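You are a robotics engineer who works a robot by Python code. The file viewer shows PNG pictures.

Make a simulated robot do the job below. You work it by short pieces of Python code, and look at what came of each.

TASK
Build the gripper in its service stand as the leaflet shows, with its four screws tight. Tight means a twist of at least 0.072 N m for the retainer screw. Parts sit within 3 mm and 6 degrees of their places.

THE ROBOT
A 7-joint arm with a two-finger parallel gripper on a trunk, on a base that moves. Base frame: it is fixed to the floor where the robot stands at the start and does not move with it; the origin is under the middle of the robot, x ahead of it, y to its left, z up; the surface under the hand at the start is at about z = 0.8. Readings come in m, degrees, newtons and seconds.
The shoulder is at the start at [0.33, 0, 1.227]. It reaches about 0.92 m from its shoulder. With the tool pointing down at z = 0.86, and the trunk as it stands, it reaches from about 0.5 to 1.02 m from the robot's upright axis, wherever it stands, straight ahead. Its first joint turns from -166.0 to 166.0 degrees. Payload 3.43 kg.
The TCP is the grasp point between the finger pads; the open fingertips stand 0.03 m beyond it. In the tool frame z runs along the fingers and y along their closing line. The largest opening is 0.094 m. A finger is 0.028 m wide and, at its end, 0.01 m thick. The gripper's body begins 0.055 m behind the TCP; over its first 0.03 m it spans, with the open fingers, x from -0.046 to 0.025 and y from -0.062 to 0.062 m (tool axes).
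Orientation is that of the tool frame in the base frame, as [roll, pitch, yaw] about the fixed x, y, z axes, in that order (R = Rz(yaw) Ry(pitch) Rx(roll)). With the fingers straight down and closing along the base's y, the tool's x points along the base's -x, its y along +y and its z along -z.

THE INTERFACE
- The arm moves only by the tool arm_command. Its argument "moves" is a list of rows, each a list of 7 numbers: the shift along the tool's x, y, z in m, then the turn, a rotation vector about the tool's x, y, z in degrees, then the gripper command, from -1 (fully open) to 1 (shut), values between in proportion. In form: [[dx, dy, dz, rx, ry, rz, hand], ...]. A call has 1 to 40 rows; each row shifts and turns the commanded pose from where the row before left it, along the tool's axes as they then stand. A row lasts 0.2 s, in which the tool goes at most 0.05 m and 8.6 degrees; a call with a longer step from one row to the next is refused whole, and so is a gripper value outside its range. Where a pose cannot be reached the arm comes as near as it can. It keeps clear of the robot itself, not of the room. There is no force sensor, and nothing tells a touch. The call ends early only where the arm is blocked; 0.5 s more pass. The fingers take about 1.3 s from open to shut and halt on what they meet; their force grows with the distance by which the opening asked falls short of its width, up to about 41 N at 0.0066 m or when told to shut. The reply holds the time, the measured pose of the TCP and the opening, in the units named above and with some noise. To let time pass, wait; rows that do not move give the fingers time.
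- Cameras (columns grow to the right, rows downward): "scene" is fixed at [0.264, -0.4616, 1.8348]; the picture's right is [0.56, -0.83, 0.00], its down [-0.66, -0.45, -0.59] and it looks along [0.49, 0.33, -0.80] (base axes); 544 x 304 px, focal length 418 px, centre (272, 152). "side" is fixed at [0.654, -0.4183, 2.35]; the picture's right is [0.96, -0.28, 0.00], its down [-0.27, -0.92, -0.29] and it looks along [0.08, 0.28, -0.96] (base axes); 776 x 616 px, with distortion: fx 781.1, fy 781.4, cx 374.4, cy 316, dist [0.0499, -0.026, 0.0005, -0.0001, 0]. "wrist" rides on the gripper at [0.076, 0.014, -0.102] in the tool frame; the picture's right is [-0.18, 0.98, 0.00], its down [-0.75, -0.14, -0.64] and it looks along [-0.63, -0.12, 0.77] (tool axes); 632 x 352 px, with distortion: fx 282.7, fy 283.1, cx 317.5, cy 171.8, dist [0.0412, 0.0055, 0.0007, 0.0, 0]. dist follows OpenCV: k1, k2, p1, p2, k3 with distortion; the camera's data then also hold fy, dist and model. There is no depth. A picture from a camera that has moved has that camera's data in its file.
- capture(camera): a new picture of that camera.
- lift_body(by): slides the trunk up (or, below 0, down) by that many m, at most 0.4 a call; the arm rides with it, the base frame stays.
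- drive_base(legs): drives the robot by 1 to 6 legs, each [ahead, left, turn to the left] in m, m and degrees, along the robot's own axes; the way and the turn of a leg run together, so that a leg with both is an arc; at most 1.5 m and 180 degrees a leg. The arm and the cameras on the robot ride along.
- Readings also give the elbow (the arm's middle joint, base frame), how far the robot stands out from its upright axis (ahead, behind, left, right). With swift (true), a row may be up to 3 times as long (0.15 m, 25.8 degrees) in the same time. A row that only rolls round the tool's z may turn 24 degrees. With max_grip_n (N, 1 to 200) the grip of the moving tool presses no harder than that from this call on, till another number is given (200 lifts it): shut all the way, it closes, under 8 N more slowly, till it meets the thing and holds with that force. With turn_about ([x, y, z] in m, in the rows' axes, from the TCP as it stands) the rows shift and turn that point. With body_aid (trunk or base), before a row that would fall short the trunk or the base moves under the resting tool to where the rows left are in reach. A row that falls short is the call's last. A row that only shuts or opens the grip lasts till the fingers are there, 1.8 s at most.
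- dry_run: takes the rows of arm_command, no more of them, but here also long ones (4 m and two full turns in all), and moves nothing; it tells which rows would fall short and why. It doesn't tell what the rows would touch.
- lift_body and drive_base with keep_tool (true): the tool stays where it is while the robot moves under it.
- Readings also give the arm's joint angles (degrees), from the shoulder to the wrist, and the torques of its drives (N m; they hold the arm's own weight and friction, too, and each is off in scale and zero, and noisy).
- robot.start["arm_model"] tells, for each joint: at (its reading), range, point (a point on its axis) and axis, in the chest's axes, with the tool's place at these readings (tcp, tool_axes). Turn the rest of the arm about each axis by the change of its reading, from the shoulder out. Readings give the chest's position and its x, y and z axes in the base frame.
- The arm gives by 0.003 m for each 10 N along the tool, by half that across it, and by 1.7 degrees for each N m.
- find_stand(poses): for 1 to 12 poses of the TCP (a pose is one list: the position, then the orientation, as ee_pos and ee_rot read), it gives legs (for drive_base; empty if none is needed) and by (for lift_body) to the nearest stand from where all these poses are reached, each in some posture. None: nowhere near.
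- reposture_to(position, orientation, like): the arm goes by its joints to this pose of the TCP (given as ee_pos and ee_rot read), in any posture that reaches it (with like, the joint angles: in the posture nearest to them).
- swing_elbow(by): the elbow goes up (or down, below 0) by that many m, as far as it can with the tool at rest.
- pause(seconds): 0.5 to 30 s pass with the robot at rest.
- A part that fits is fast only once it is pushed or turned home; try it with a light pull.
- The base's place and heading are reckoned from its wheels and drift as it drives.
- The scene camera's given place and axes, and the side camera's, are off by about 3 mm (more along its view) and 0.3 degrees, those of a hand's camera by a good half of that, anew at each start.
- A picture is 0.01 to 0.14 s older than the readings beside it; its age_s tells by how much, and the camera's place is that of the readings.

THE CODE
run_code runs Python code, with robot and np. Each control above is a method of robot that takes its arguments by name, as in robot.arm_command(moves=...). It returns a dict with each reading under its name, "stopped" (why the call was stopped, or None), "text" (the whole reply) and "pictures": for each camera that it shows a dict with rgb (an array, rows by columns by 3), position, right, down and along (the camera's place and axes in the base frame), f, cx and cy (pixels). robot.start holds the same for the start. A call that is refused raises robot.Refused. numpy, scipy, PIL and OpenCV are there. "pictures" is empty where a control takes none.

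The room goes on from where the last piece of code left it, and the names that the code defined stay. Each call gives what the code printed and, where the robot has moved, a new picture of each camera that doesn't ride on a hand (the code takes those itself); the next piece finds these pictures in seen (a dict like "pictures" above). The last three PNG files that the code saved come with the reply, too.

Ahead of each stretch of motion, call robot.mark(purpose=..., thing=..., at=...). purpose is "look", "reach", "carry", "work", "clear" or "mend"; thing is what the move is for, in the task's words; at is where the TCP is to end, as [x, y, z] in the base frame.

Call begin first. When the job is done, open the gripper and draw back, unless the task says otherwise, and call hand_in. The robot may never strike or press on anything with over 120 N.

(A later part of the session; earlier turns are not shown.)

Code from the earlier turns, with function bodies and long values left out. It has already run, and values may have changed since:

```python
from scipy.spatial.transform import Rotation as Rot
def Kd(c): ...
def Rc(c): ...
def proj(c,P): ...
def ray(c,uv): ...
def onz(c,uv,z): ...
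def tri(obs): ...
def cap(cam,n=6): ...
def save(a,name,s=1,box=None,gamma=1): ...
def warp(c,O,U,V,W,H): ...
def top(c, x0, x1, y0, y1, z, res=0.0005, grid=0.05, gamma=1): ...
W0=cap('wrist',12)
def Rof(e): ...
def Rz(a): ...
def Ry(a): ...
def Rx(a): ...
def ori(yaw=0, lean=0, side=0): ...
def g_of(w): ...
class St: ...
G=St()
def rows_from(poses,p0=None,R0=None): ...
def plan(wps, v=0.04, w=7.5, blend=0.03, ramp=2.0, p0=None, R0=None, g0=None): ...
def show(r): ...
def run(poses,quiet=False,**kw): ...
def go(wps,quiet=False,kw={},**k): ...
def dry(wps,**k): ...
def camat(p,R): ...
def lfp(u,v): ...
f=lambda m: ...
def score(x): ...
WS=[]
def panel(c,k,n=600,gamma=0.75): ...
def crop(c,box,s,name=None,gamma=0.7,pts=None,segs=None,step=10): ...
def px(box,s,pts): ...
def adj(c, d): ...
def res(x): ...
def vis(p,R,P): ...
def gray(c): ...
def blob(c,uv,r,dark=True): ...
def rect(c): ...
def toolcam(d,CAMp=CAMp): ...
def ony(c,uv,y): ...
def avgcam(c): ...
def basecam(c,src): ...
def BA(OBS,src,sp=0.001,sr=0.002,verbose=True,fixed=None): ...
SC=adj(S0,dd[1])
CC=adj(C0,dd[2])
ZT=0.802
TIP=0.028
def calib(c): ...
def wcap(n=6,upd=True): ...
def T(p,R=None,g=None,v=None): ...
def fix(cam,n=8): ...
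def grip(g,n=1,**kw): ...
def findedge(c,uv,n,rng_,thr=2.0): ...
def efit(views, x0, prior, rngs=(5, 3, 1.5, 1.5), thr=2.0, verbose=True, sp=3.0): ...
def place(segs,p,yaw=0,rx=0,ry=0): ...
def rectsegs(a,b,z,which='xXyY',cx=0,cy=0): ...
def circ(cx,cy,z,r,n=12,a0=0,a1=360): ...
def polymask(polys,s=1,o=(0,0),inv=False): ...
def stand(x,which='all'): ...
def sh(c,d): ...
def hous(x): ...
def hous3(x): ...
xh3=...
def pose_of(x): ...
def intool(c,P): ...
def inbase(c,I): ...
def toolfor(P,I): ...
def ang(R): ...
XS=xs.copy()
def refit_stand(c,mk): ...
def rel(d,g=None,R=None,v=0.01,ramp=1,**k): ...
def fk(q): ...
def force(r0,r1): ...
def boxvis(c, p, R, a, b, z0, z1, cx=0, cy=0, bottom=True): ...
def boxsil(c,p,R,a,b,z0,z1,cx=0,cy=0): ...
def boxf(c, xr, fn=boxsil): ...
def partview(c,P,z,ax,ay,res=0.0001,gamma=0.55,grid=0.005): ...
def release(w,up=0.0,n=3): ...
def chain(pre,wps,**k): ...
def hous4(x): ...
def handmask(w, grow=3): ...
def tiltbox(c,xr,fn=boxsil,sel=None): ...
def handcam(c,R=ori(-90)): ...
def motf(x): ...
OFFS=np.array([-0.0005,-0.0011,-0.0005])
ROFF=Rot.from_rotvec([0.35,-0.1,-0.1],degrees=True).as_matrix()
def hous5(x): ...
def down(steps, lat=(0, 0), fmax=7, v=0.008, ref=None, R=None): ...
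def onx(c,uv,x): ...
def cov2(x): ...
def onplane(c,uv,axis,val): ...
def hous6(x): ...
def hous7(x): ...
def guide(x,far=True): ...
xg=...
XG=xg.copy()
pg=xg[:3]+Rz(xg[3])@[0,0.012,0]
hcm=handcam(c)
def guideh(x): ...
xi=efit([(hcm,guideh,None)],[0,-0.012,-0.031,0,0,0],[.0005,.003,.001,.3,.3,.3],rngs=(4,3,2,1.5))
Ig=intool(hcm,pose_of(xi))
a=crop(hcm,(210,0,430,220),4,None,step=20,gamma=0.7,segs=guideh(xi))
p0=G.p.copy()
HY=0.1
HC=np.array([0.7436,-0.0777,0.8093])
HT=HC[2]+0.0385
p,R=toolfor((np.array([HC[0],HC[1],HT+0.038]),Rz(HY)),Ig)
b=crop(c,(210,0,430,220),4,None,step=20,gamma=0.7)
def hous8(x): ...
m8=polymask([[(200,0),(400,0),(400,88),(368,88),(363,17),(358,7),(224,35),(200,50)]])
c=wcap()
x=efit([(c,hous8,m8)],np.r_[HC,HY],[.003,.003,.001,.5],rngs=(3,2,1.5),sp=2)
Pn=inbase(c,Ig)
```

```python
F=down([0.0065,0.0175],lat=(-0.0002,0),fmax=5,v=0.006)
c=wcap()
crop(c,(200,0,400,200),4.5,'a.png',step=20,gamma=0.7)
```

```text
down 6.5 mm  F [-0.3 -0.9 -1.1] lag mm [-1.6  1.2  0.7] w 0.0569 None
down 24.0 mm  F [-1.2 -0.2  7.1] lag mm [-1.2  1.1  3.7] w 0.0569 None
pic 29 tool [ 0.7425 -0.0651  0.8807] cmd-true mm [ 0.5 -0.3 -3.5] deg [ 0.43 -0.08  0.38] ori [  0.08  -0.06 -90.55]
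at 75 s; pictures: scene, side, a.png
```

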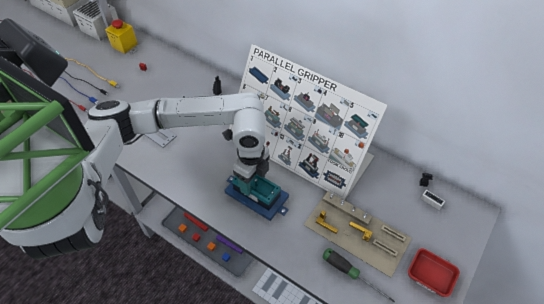

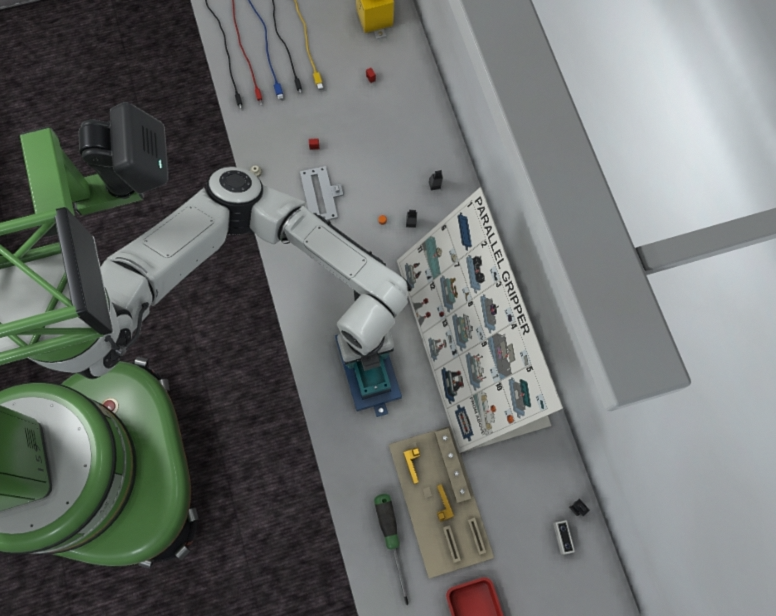

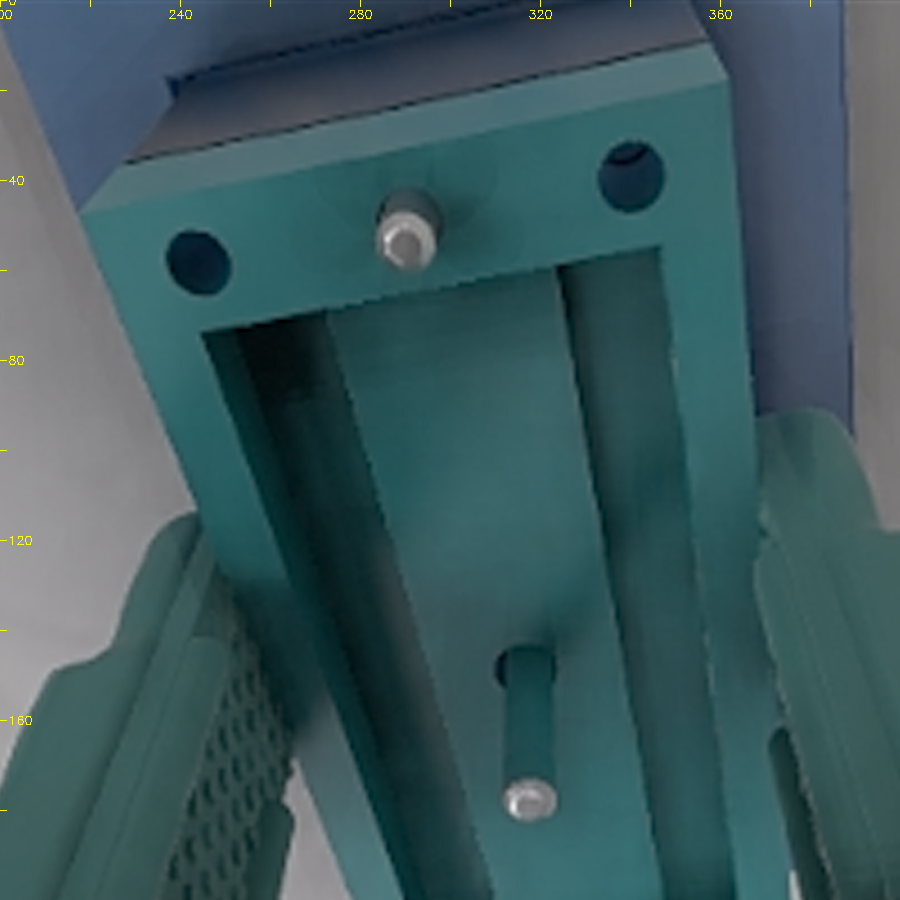

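```python
robot.mark(purpose='clear',thing='guide plate',at=[0.743,-0.062,0.925])
run(chain(release(0.07,0.003,3),[(G.p+[0,0.003,0.048],None,None,0.025)]),quiet=True)
c=wcap(upd=False); cG=c
XG[8]=0.015
f=lambda x:guide(np.r_[x[:4],0,0,XG[6:8],x[4],XG[9:11],x[5],XG[12:]])
xg2=efit([(c,f,handmask(c['width']))],[HC[0],HC[1],HT,0,0.015,0.006],[.003,.003,.001,1,.001,.002],rngs=(3,2,1.5))
a=crop(c,(200,0,420,200),4,None,step=20,gamma=0.7,segs=f(xg2))
s_=fix('side');sc_=fix('scene')
b=crop(s_,(243,158,268,183),16,gamma=1);d=crop(sc_,(96,130,121,155),16,gamma=1)
save(np.hstack([a,np.vstack([b,d])]),'a.png')
```

```text
pic 30 tool [ 0.743  -0.0611  0.9243] cmd-true mm [-0.1 -1.3  0.9] deg [0.   0.27 0.24] ori [  0.68   0.01 -90.41]
fit [ 0.7431 -0.0765  0.8467 -0.27    0.0167  0.008 ] 
  sd [0.     0.     0.0003 0.0324 0.0003 0.0005] n [249] med [0.08]
at 77 s; pictures: scene, side, a.png
```

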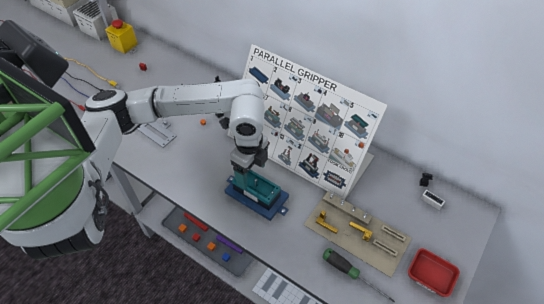

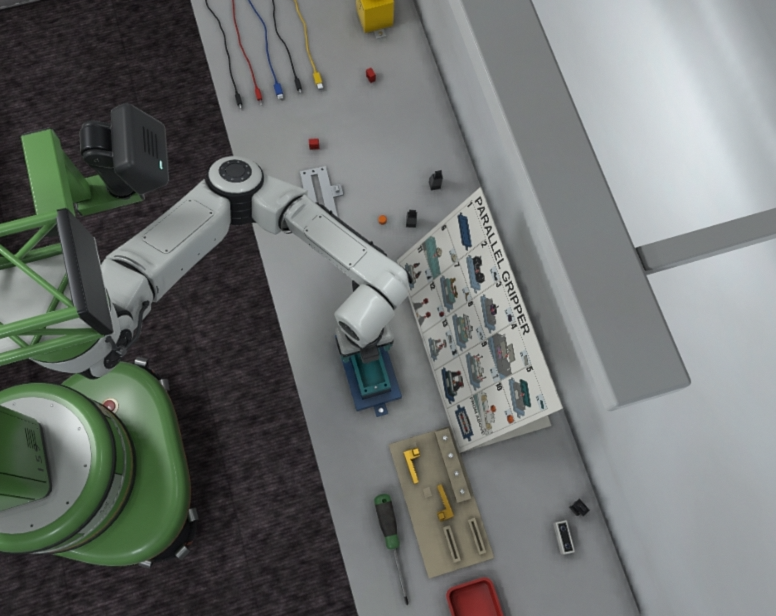

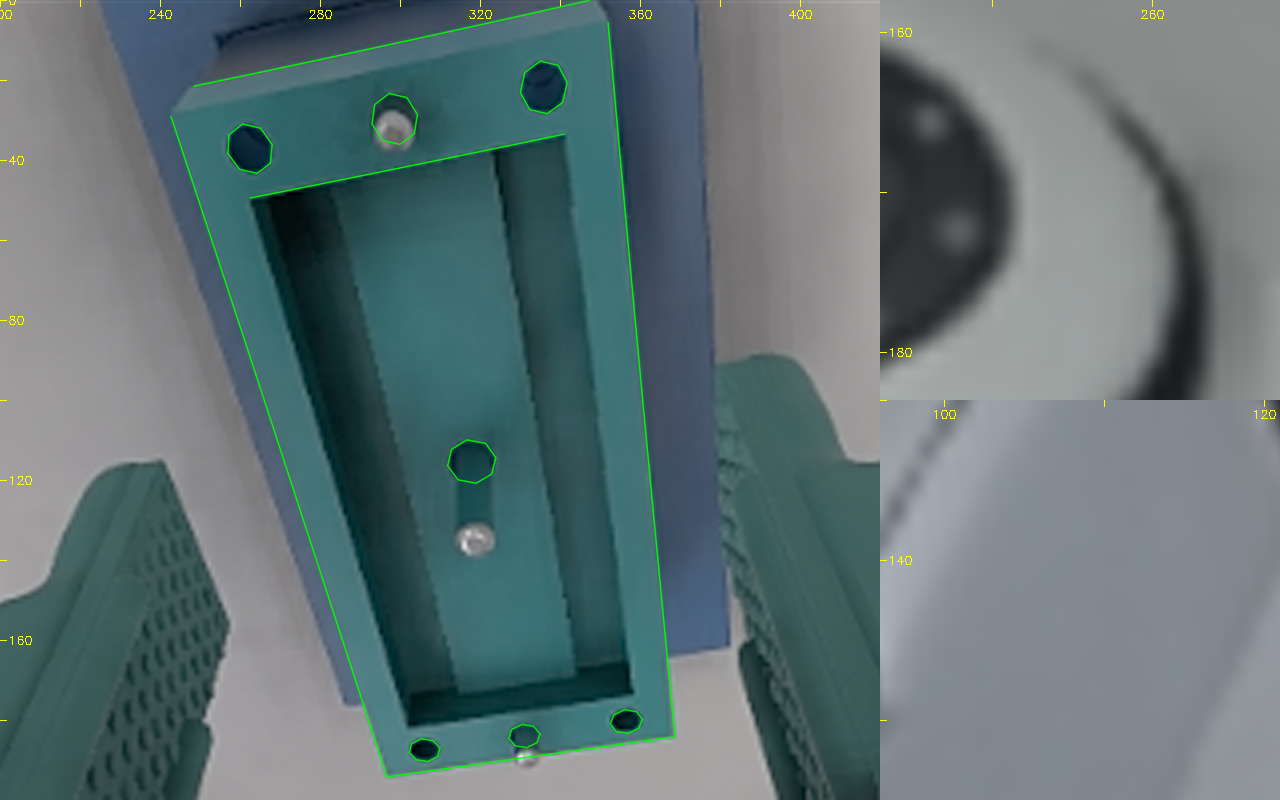

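```python
XG2=xg2.copy()
def ingd(P,x=XG2): return (np.array(P)-x[:3])@Rz(x[3])
print('shaft top in guide frame',[ingd(onz(cG,[[200+476/4,539/4]],z)[0])*1000 for z in(0.880,0.881,0.882)])
Pp,e=tri([(SC,np.array([255.5,170.7])),(CC,np.array([108,142.5]))]);print(Pp,e,onz(SC,[[255.5,170.7]],0.813))
pp=onz(SC,[[255.5,170.7]],0.813)[0]
G.off=np.array([0.0005,-0.0007,-0.0003]);G.Roff=ROFF.copy()
robot.mark(purpose='reach',thing='pinion',at=[pp[0],pp[1],0.84])
go([T([0.64,0.36,0.92],ori(-90),g_of(0.04)),T([pp[0],pp[1],0.87],ori(-90),g_of(0.036),0.025)])
c=wcap()
crop(c,(260,40,370,130),9,'a.png',gamma=1)
```

```text
shaft top in guide frame [array([ 0.6592,  0.2361, 33.3193]), array([ 0.7638,  0.8524, 34.3193]), array([ 0.8685,  1.4686, 35.3193])]
[0.6327 0.4138 0.8051] [array([-0.15, -0.12]), array([0.14, 0.02])] [[0.6331 0.4092 0.813 ]]
t 80.4 pos [0.634  0.4102 0.8691] err mm [ 0.4  1.7 -0.6] rot err [-0.45  0.2   0.2 ] w 0.0369 stop None
   q [-99.0, 72.8, 93.3, 83.2, -73.3, -85.0, 104.5] tq [0.9, 15.11, -8.28, 4.14, -0.78, -0.18, 0.13]
pic 31 tool [0.6347 0.4109 0.8696] cmd-true mm [-1.1 -2.4  0.1] deg [ 0.47 -0.09 -0.18] ori [ -0.08  -0.1  -89.92]
at 80 s; pictures: scene, side, a.png
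```

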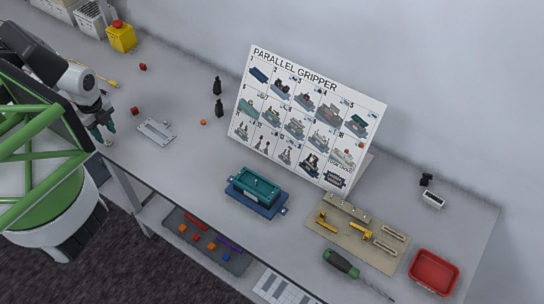

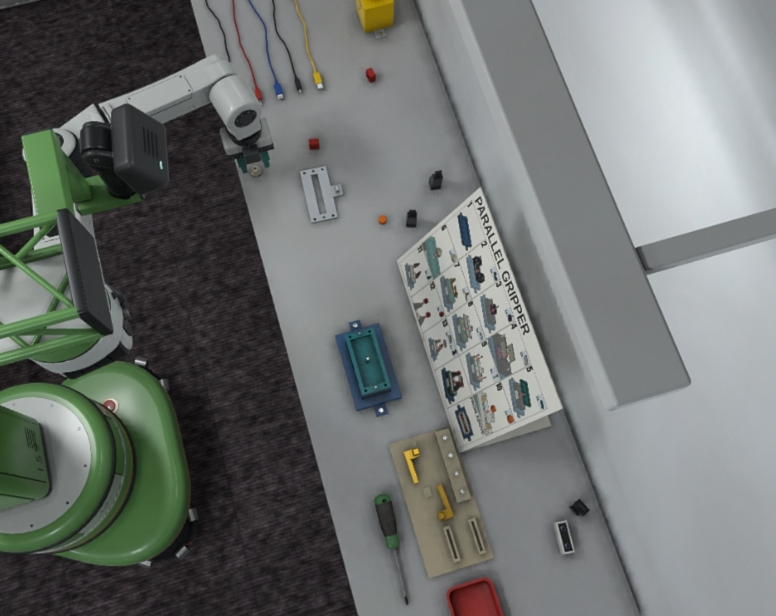

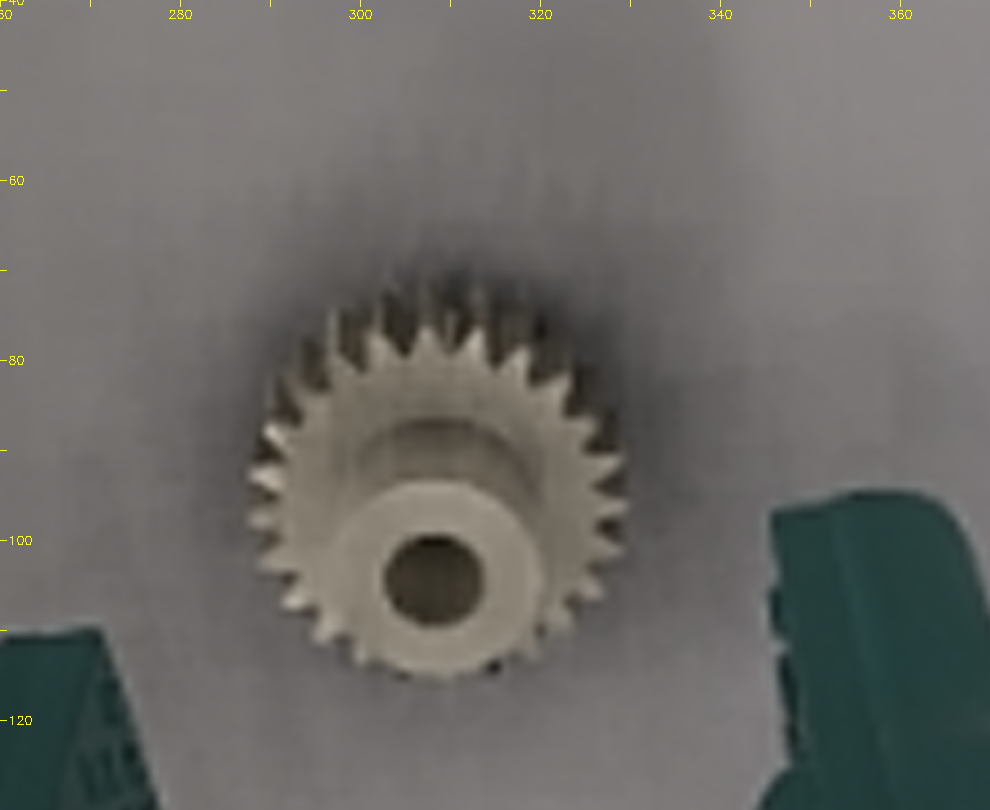

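```python
tipsT=np.array([(430,325),(478,328),(525,346),(570,374),(602,414),(625,460),(631,506),(625,550),(603,594),(568,632),(250,522),(250,473),(265,427),(292,386),(331,352),(378,331),(262,570),(286,608),(320,641)])/9+[260,40]
tipsB=np.array([(430,284),(477,285),(381,290),(336,311)])/9+[260,40]
def fitcirc(P):
    A=np.c_[2*P[:,:2],np.ones(len(P))]; s=np.linalg.lstsq(A,(P[:,:2]**2).sum(1),rcond=None)[0]; return s[:2],np.sqrt(s[2]+s[:2]@s[:2])
for z in(0.808,0.809,0.810,0.811):
    print(z,fitcirc(onz(c,tipsT,z)),onz(c,tipsT[[0,1,15,14]],z)[:,:2].mean(0)-onz(c,tipsB,ZT)[:,:2].mean(0))
for z in(0.818,0.820,0.822):
    f=lambda x:circ(x[0],x[1],z,x[2],16)+circ(x[0],x[1],z,x[3],8,30,150)
    o=onz(c,[[308.2,104.5]],z)[0]; x=efit([(c,f,None)],[o[0],o[1],0.0031,0.0067],[.002,.002,.001,.001],rngs=(2,1.5),sp=1.5)
s_=fix('side');crop(s_,(243,158,268,183),24,'a.png',gamma=1,pts=[[x[0],x[1],0.82]])
```

```text
0.808 (array([0.632 , 0.4128]), np.float64(0.013149505867081163)) [-0.     -0.0005]
0.809 (array([0.6321, 0.4133]), np.float64(0.013069804495818097)) [ 0.0001 -0.0001]
0.81 (array([0.6322, 0.4138]), np.float64(0.012990103124545474)) [0.0002 0.0003]
0.811 (array([0.6324, 0.4142]), np.float64(0.012910401753276011)) [0.0003 0.0007]
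fit [0.6319 0.4127 0.0033 0.0071] 
  sd [0.0001 0.0001 0.0001 0.0001] n [31] med [0.04]
fit [0.6321 0.4137 0.0033 0.007 ] 
  sd [0.0001 0.0001 0.0001 0.0001] n [31] med [0.04]
fit [0.6324 0.4146 0.0033 0.0069] 
  sd [0.0001 0.0001 0.0001 0.0001] n [31] med [0.04]
at 80 s; pictures: a.png
```

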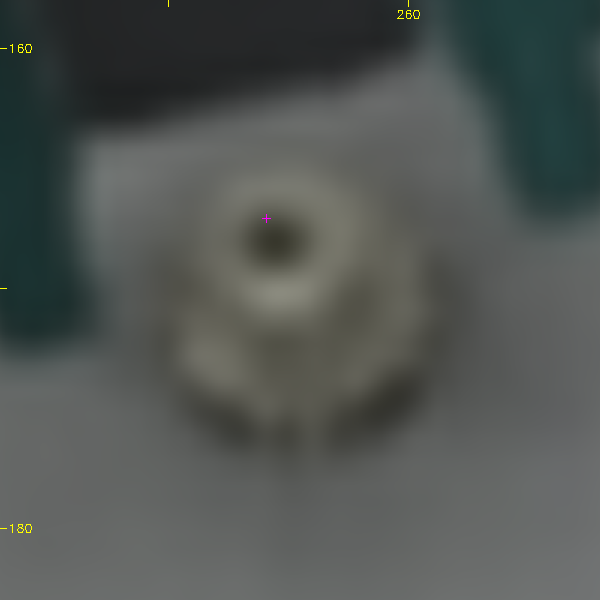

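```python
pg=np.array([0.6320,0.4133,0.8115+TIP])
go([T(pg,ori(-90),g_of(0.026))],v=0.015,quiet=True)
grip(1)
c=wcap(); hcm=handcam(c); cg=c
zt=0.819-c['tool'][0][2]
f=lambda x:circ(x[0],x[1],x[2],0.0033,16)+circ(x[0],x[1],x[2],0.007,6,45,135)
xi=efit([(hcm,f,None)],[0,0,zt],[.0005,.002,.0005],rngs=(4,3,2,1.5),sp=1.5)
a=crop(hcm,(260,80,360,180),8,None,gamma=1,segs=f(xi))
Ip=np.array([xi[0],xi[1],xi[2]-0.017])
p0=G.p.copy(); G.off=OFFS+[0,0.0002,0];G.Roff=ROFF.copy()
SH=np.array([HC[0]+0.0005,HC[1],0.8805])
p=SH+[0,0,0.004]-Ip
robot.mark(purpose='carry',thing='pinion',at=[p[0],p[1],p[2]-0.03])
go([(p0+[0.003,-0.01,0.05],None,1,0.03),T([0.72,0.03,0.94],ori(-90),1),T(p+[0,0.004,0.012],ori(-90),1,0.03),T(p,None,1,0.008)])
c=wcap()
def guide2(x):
    a,b,h,r,r0,zf,ia,ib=XG[6:14]
    S=rectsegs(a,b,0,'xXyY')+rectsegs(ia,ib,0,'Y')+[[(s_*ia,ib,0),(s_*ia,-ib,0)] for s_ in(-1,1)]
    for sy in(-1,1):
        for sx in(-1,1): S+=circ(sx*0.02,sy*0.056,0,r,8)
    return place(S,x[:3],x[3])
GT=np.array([HC[0],HC[1],0.8634,0.0])
x=efit([(c,guide2,handmask(c['width']))],GT,[.003,.003,.001,1],rngs=(3,2,1.5))
P=c['tool'][0]+c['tool'][1]@ori(-90).T@Ip; print('pinion bottom in guide',ingd(P,x)*1000)
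b=crop(c,(210,0,410,200),4,None,step=20,gamma=0.8,segs=guide2(x)); save(np.hstack([a,b]),'a.png')
```

```text
t 83.2 pos [0.6326 0.4115 0.8384] err mm [ 1.7  0.6 -1.2] rot err [-0.06  0.28 -0.12] w 0.0122 stop None
   q [-99.1, 70.9, 95.6, 81.3, -71.4, -81.9, 105.8] tq [0.89, 15.12, -8.2, 3.49, -0.8, -0.22, 0.21]
pic 32 tool [0.6324 0.4123 0.8388] cmd-true mm [-1.5 -1.4  0.8] deg [ 0.13 -0.13  0.19] ori [  0.23   0.3  -90.37]
fit [-0.0003  0.0011 -0.0199] 
  sd [0.0001 0.0003 0.0005] n [24] med [0.22]
t 87.5 pos [ 0.7435 -0.0794  0.9221] err mm [-0.4  0.3  1.2] rot err [-0.25  0.   -0.1 ] w 0.0122 stop None
   q [-45.0, 68.0, 87.1, 106.4, -69.3, -98.7, 31.1] tq [0.66, 13.3, -7.83, 4.25, -0.7, -0.14, 0.11]
pic 33 tool [ 0.7431 -0.0783  0.9216] cmd-true mm [ 0.8 -1.3 -0.7] deg [0.27 0.11 0.22] ori [  0.23  -0.1  -90.31]
fit [ 0.7424 -0.0772  0.8633 -0.2538] 
  sd [0.     0.     0.0001 0.0676] n [154] med [0.07]
pinion bottom in guide [ 0.6236 -0.0617 21.4398]
at 87 s; pictures: scene, side, a.png
```

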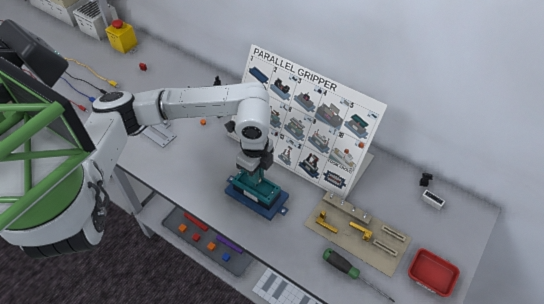

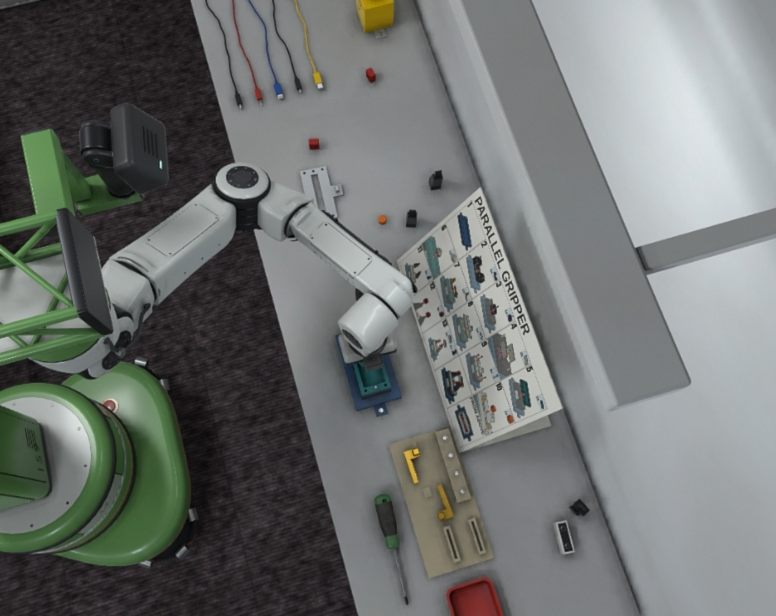

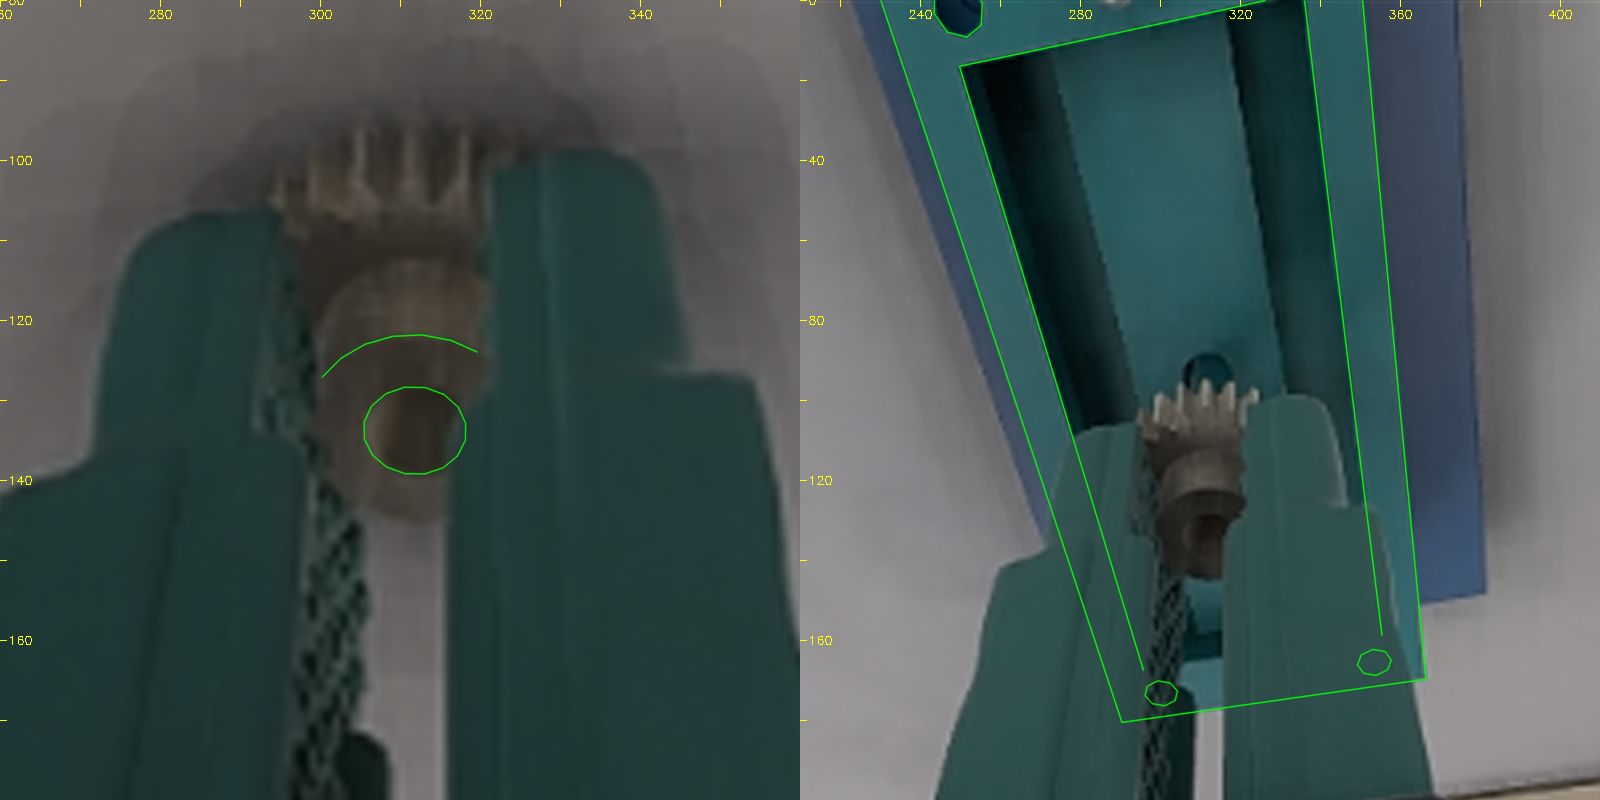

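```python
F=down([0.008,0.023],lat=(0,0.0001),fmax=4,v=0.007)
c=wcap()
x=efit([(c,guide2,handmask(c['width']))],GT,[.003,.003,.001,1],rngs=(3,2,1.5))
P=c['tool'][0]+c['tool'][1]@ori(-90).T@Ip; print('pinion bottom in guide',ingd(P,x)*1000)
crop(c,(210,0,410,200),4,'a.png',step=20,gamma=0.7)
```

```text
down 8.0 mm  F [0.1 0.2 0.5] lag mm [-0.2  0.9 -2.1] w 0.0122 None
down 31.0 mm  F [-1.3 -0.2  9. ] lag mm [-1.7 -0.5  2. ] w 0.0122 None
pic 34 tool [ 0.7425 -0.0795  0.893 ] cmd-true mm [ 1.3 -0.  -3.2] deg [0.24 0.01 0.2 ] ori [  0.18   0.   -90.3 ]
fit [ 0.7426 -0.0778  0.8633 -0.3728] 
  sd [0.     0.     0.0001 0.0605] n [155] med [0.07]
pinion bottom in guide [-0.2164 -0.5965 -7.0922]
at 90 s; pictures: scene, side, a.png
```

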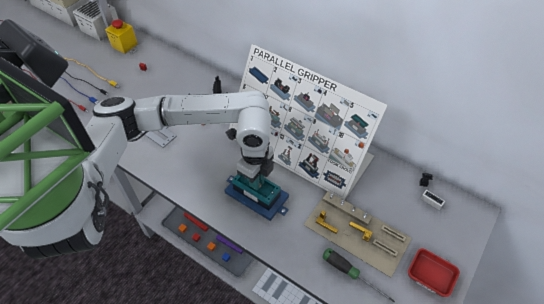

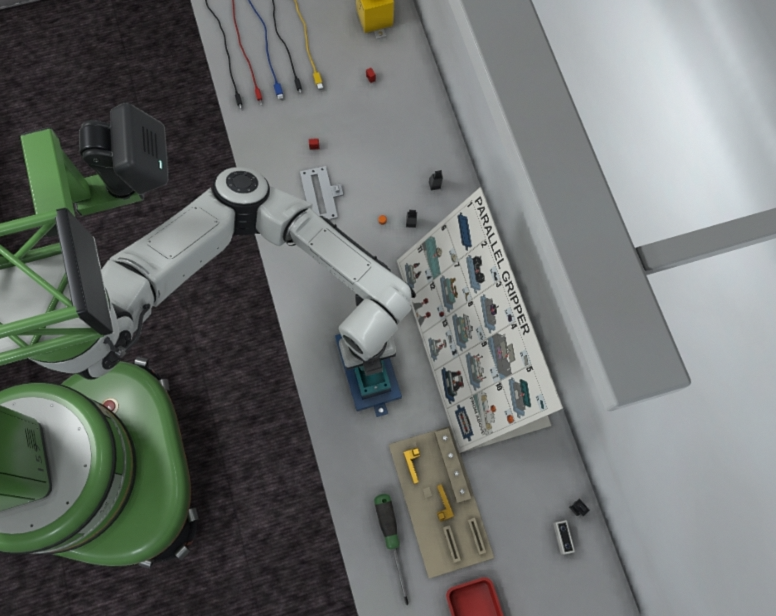

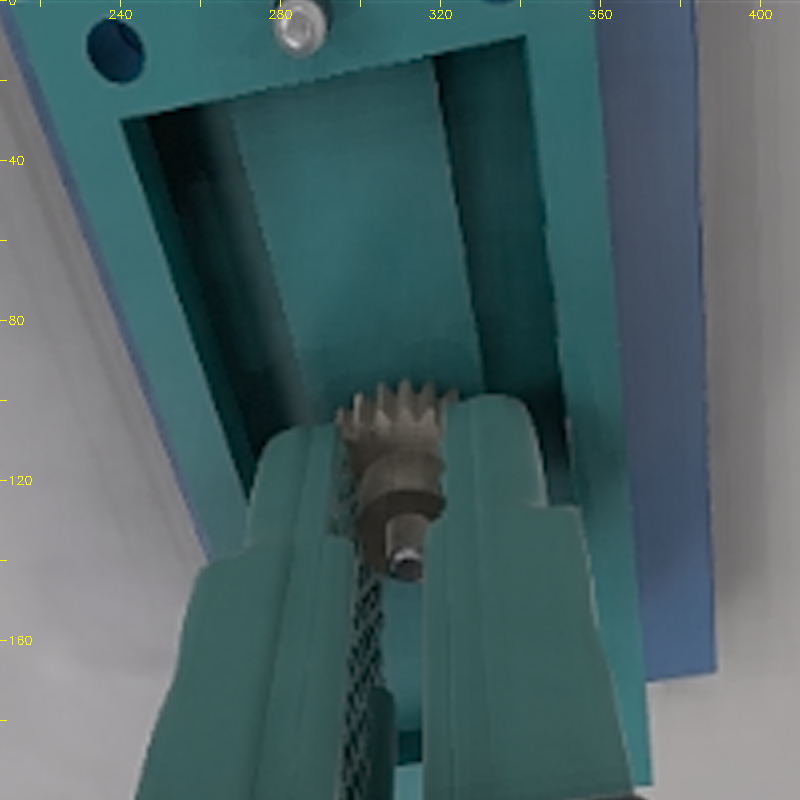

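```python
F=down([0.003],fmax=40)
c=wcap(upd=False)
x=efit([(c,guide2,handmask(c['width']))],GT,[.003,.003,.001,1],rngs=(3,2,1.5),verbose=False)
P=c['tool'][0]+c['tool'][1]@ori(-90).T@Ip; print('pinion bottom in guide',ingd(P,x)*1000)
robot.mark(purpose='clear',thing='pinion',at=[0.743,-0.078,0.925])
run([(G.p+[0,0,0.004],G.R.copy(),1)]+chain([(G.p+[0,0,0.0055],G.R.copy(),g_of(0.021))]*3,[(G.p+[0,0,0.022],None,g_of(0.022),0.015),(G.p+[0,0.004,0.042],None,g_of(0.04),0.015)]),quiet=True)
c=wcap(upd=False); cP=c
xP=efit([(c,guide2,handmask(c['width']))],GT,[.003,.003,.001,1],rngs=(3,2,1.5))
a=crop(c,(270,60,360,150),9,None,gamma=0.9)
b=partview(c,(xP[:3],Rz(xP[3])),-0.001,0.0203,0.0203,res=0.00005,gamma=0.9)
save(np.hstack([a,b[:810]]),'a.png')
```

```text
down 3.0 mm  F [-2.5 -0.7  6.5] lag mm [0.  0.  2.9] w 0.0122 None
pic 35 tool [ 0.7426 -0.0795  0.893 ] cmd-true mm [ 1.3 -0.1 -6.1] deg [ 0.25 -0.01  0.21] ori [  0.16   0.01 -90.3 ]
pinion bottom in guide [-0.2065 -0.6102 -7.1282]
pic 36 tool [ 0.7437 -0.0745  0.9301] cmd-true mm [ 0.2 -1.  -1.3] deg [ 0.28 -0.01  0.17] ori [  0.12  -0.02 -90.27]
fit [ 0.7436 -0.0773  0.8635 -0.2505] 
  sd [0.     0.     0.0001 0.0407] n [199] med [0.06]
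at 93 s; pictures: scene, side, a.png
```

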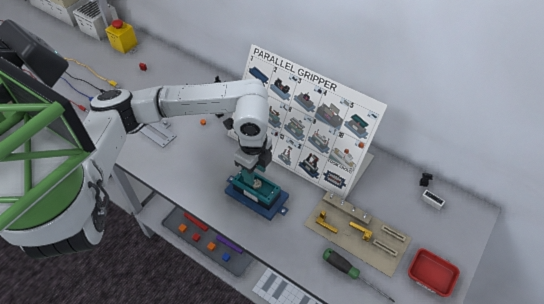

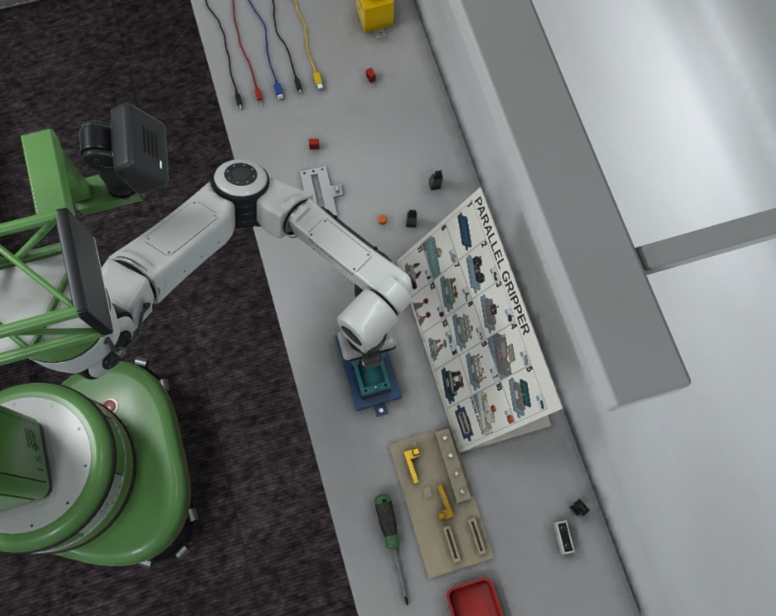

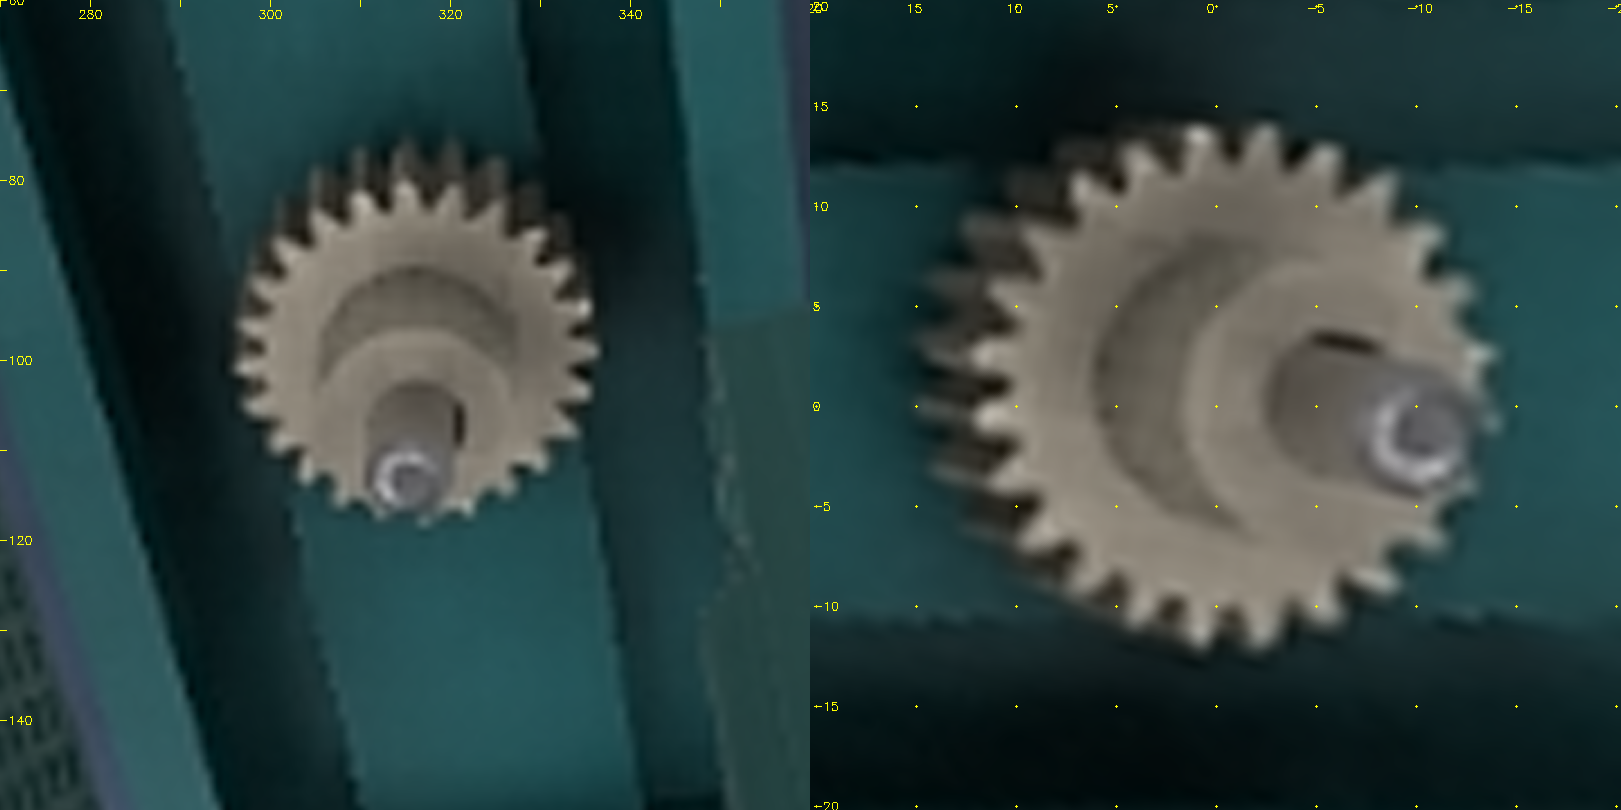

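```python
Pa,e=tri([(SC,np.array((195,172))/5.5+[380,420]),(CC,(np.array((955,272))-[715,0])/8.5+[295,180]),(W0,np.array((622,432))/10+[0,125])]);print(Pa,e)
Pb,e=tri([(SC,np.array((335,522))/5.5+[380,420]),(CC,(np.array((1318,465))-[715,0])/8.5+[295,180])]);print(Pb,e)
save(np.hstack([panel(WS[1],10,900)[400:],panel(WS[1],15,900)[250:250+536]]),'b.png')
G.off=np.array([0.0,-0.0005,-0.0008]);G.Roff=Rot.from_rotvec([0.15,-0.05,0.1],degrees=True).as_matrix()
robot.mark(purpose='reach',thing='left rack',at=[Pa[0],Pa[1],0.846])
go([T([Pa[0]-0.005,Pa[1]+0.03,0.92],ori(-90),g_of(0.05)),T([Pa[0],Pa[1],0.88],ori(-90),g_of(0.05),0.025)])
c=wcap()
crop(c,(220,20,500,220),5,'a.png',step=20,gamma=0.9)
```

```text
[ 0.7837 -0.2676  0.8367] [array([0.36, 0.06]), array([-0.4 ,  0.36]), array([-0.01,  0.47])]
[ 0.794  -0.3925  0.8305] [array([-0.08, -0.18]), array([0.13, 0.06])]
t 94.8 pos [ 0.7834 -0.2672  0.8787] err mm [-0.3  0.9 -0.5] rot err [-0.25  0.15 -0.2 ] w 0.0505 stop None
   q [-13.6, 66.8, 83.1, 80.7, -66.1, -92.6, 25.0] tq [1.02, 15.41, -8.7, 5.22, -0.69, -0.18, 0.18]
pic 37 tool [ 0.7836 -0.2665  0.8791] cmd-true mm [ 0.1 -1.5  0.1] deg [ 0.31 -0.07  0.2 ] ori [ -0.15  -0.11 -90.1 ]
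at 95 s; pictures: scene, side, b.png, a.png
```

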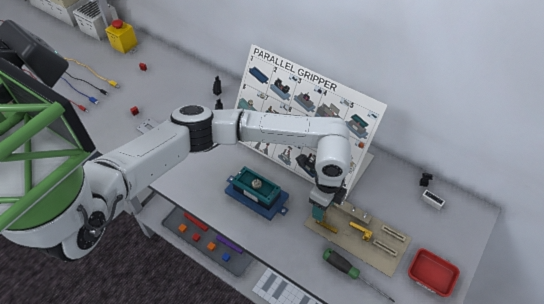

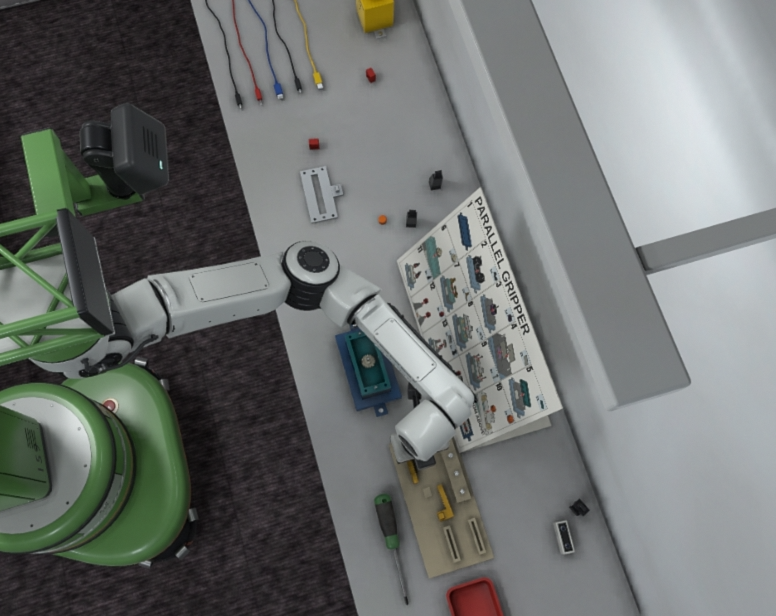

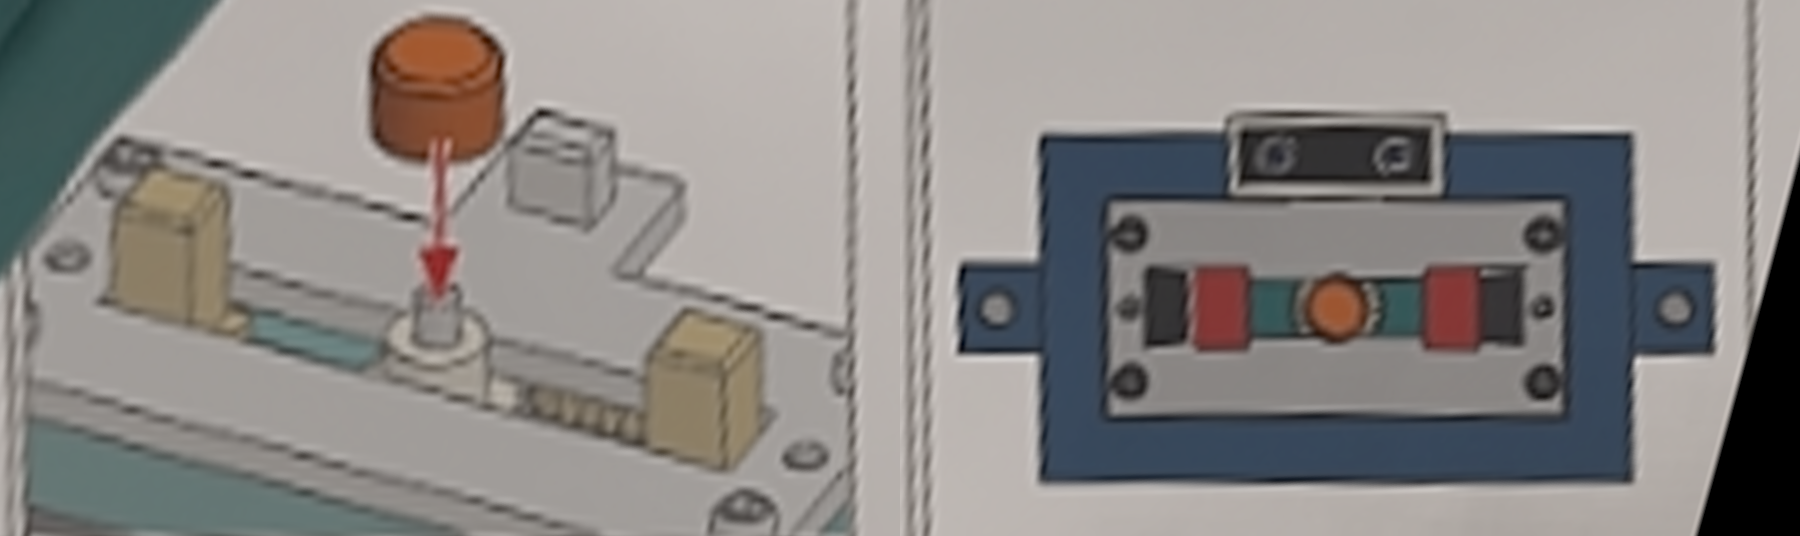

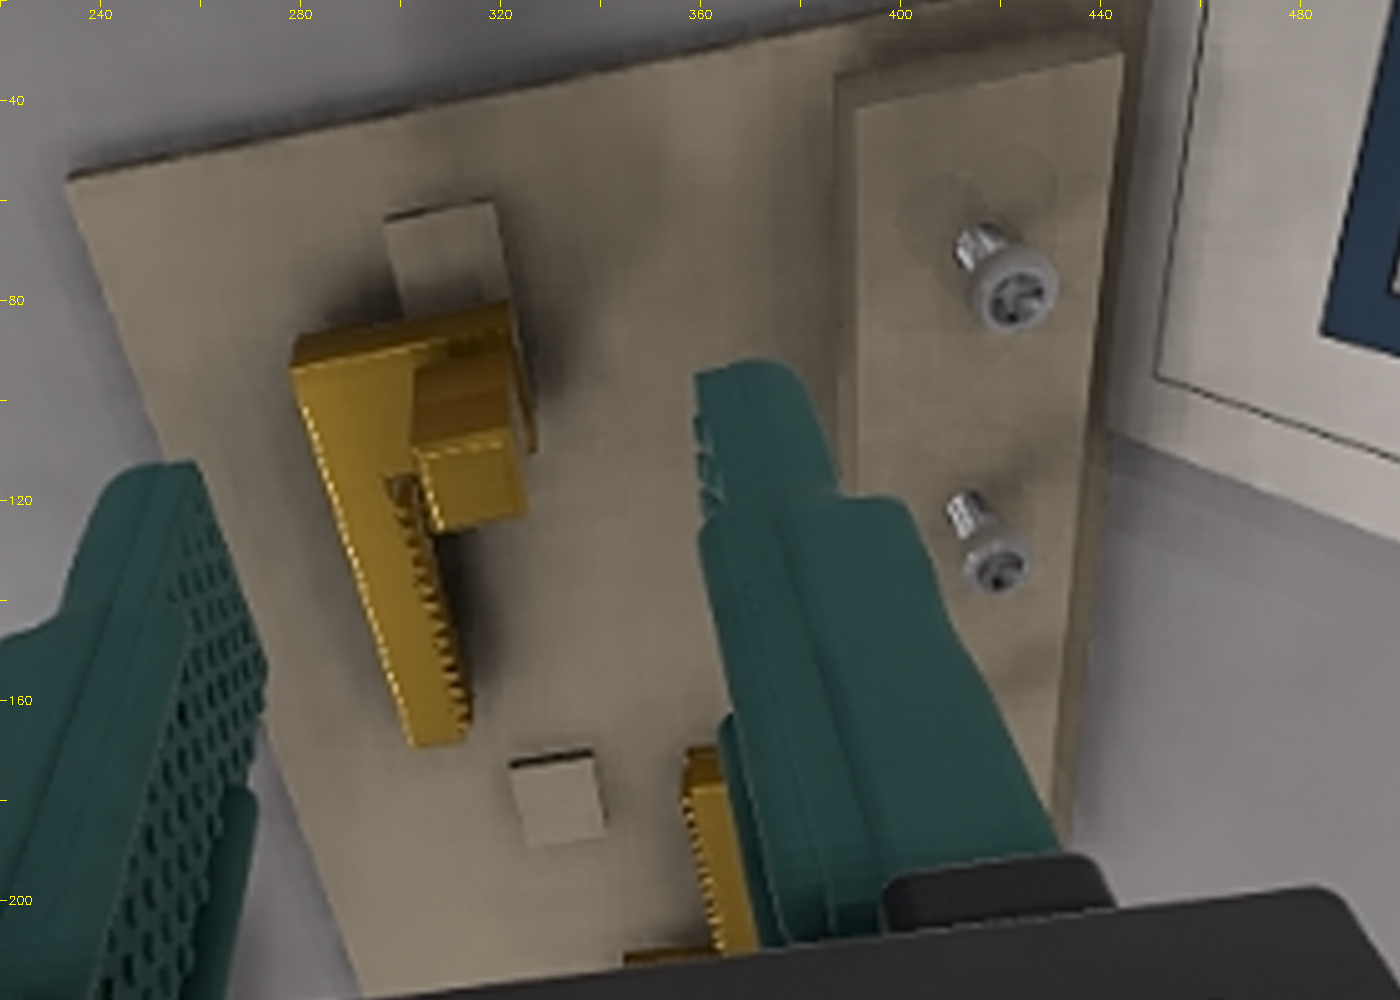

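```python
cR=c
f5=lambda P:np.array(P,float)/5+[220,20]
for z in(0.812,0.814,0.816): print(z,(onz(c,f5([(291,368),(513,323),(539,448),(412,748),(468,740),(414,372),(503,350)]),z)[:,:2]*1000).round(1).tolist())
for z in(0.803,0.805,0.807): print(z,(onz(c,f5([(298,338),(507,303)]),z)[:,:2]*1000).round(1).tolist())
for z in(0.832,0.834,0.836): print(z,(onz(c,f5([(416,448),(511,428),(527,512),(436,532)]),z)[:,:2]*1000).round(1).tolist())
print('tray corner',tri([(c,f5((66,183))),(SC,np.array((48,133))/5.5+[380,420])]))
print('screw1',tri([(c,f5((1018,295))),(SC,np.array((356,97))/5.5+[380,420])]),'screw2',tri([(c,f5((1002,570))),(SC,np.array((387,192))/5.5+[380,420])]))
a=partview(c,(np.array([0.775,-0.29,0.814]),np.eye(3)),0,0.022,0.04,res=0.00005,gamma=0.8)
save(a,'a.png')
crop(c,(400,55,445,145),10,'b.png',gamma=0.9)
```

```text
0.812 [[761.5, -261.5], [790.4, -260.8], [790.8, -278.3], [763.0, -325.8], [771.9, -325.8], [776.8, -264.9], [788.5, -264.1]]
0.814 [[762.0, -260.7], [790.5, -260.0], [790.9, -277.3], [763.4, -324.2], [772.2, -324.2], [777.1, -264.0], [788.7, -263.2]]
0.816 [[762.4, -259.8], [790.6, -259.1], [791.1, -276.2], [763.9, -322.6], [772.6, -322.6], [777.4, -263.1], [788.8, -262.3]]
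0.803 [[761.5, -261.5], [789.5, -261.8]]
0.805 [[761.9, -260.7], [789.6, -261.0]]
0.807 [[762.4, -259.9], [789.8, -260.2]]
0.832 [[777.8, -265.2], [789.2, -264.7], [789.2, -276.0], [777.8, -276.7]]
0.834 [[778.1, -264.2], [789.4, -263.7], [789.4, -274.8], [778.1, -275.5]]
0.836 [[778.4, -263.2], [789.5, -262.7], [789.5, -273.7], [778.4, -274.4]]
tray corner (array([ 0.7397, -0.2364,  0.806 ]), [array([-0.39, -0.24]), array([0.11, 0.06])])
screw1 (array([ 0.8451, -0.2583,  0.8348]), [array([ 0.27, -0.1 ]), array([-0.06,  0.04])]) screw2 (array([ 0.8451, -0.2927,  0.8354]), [array([ 0.37, -0.09]), array([-0.1 ,  0.06])])
at 95 s; pictures: a.png, b.png
```

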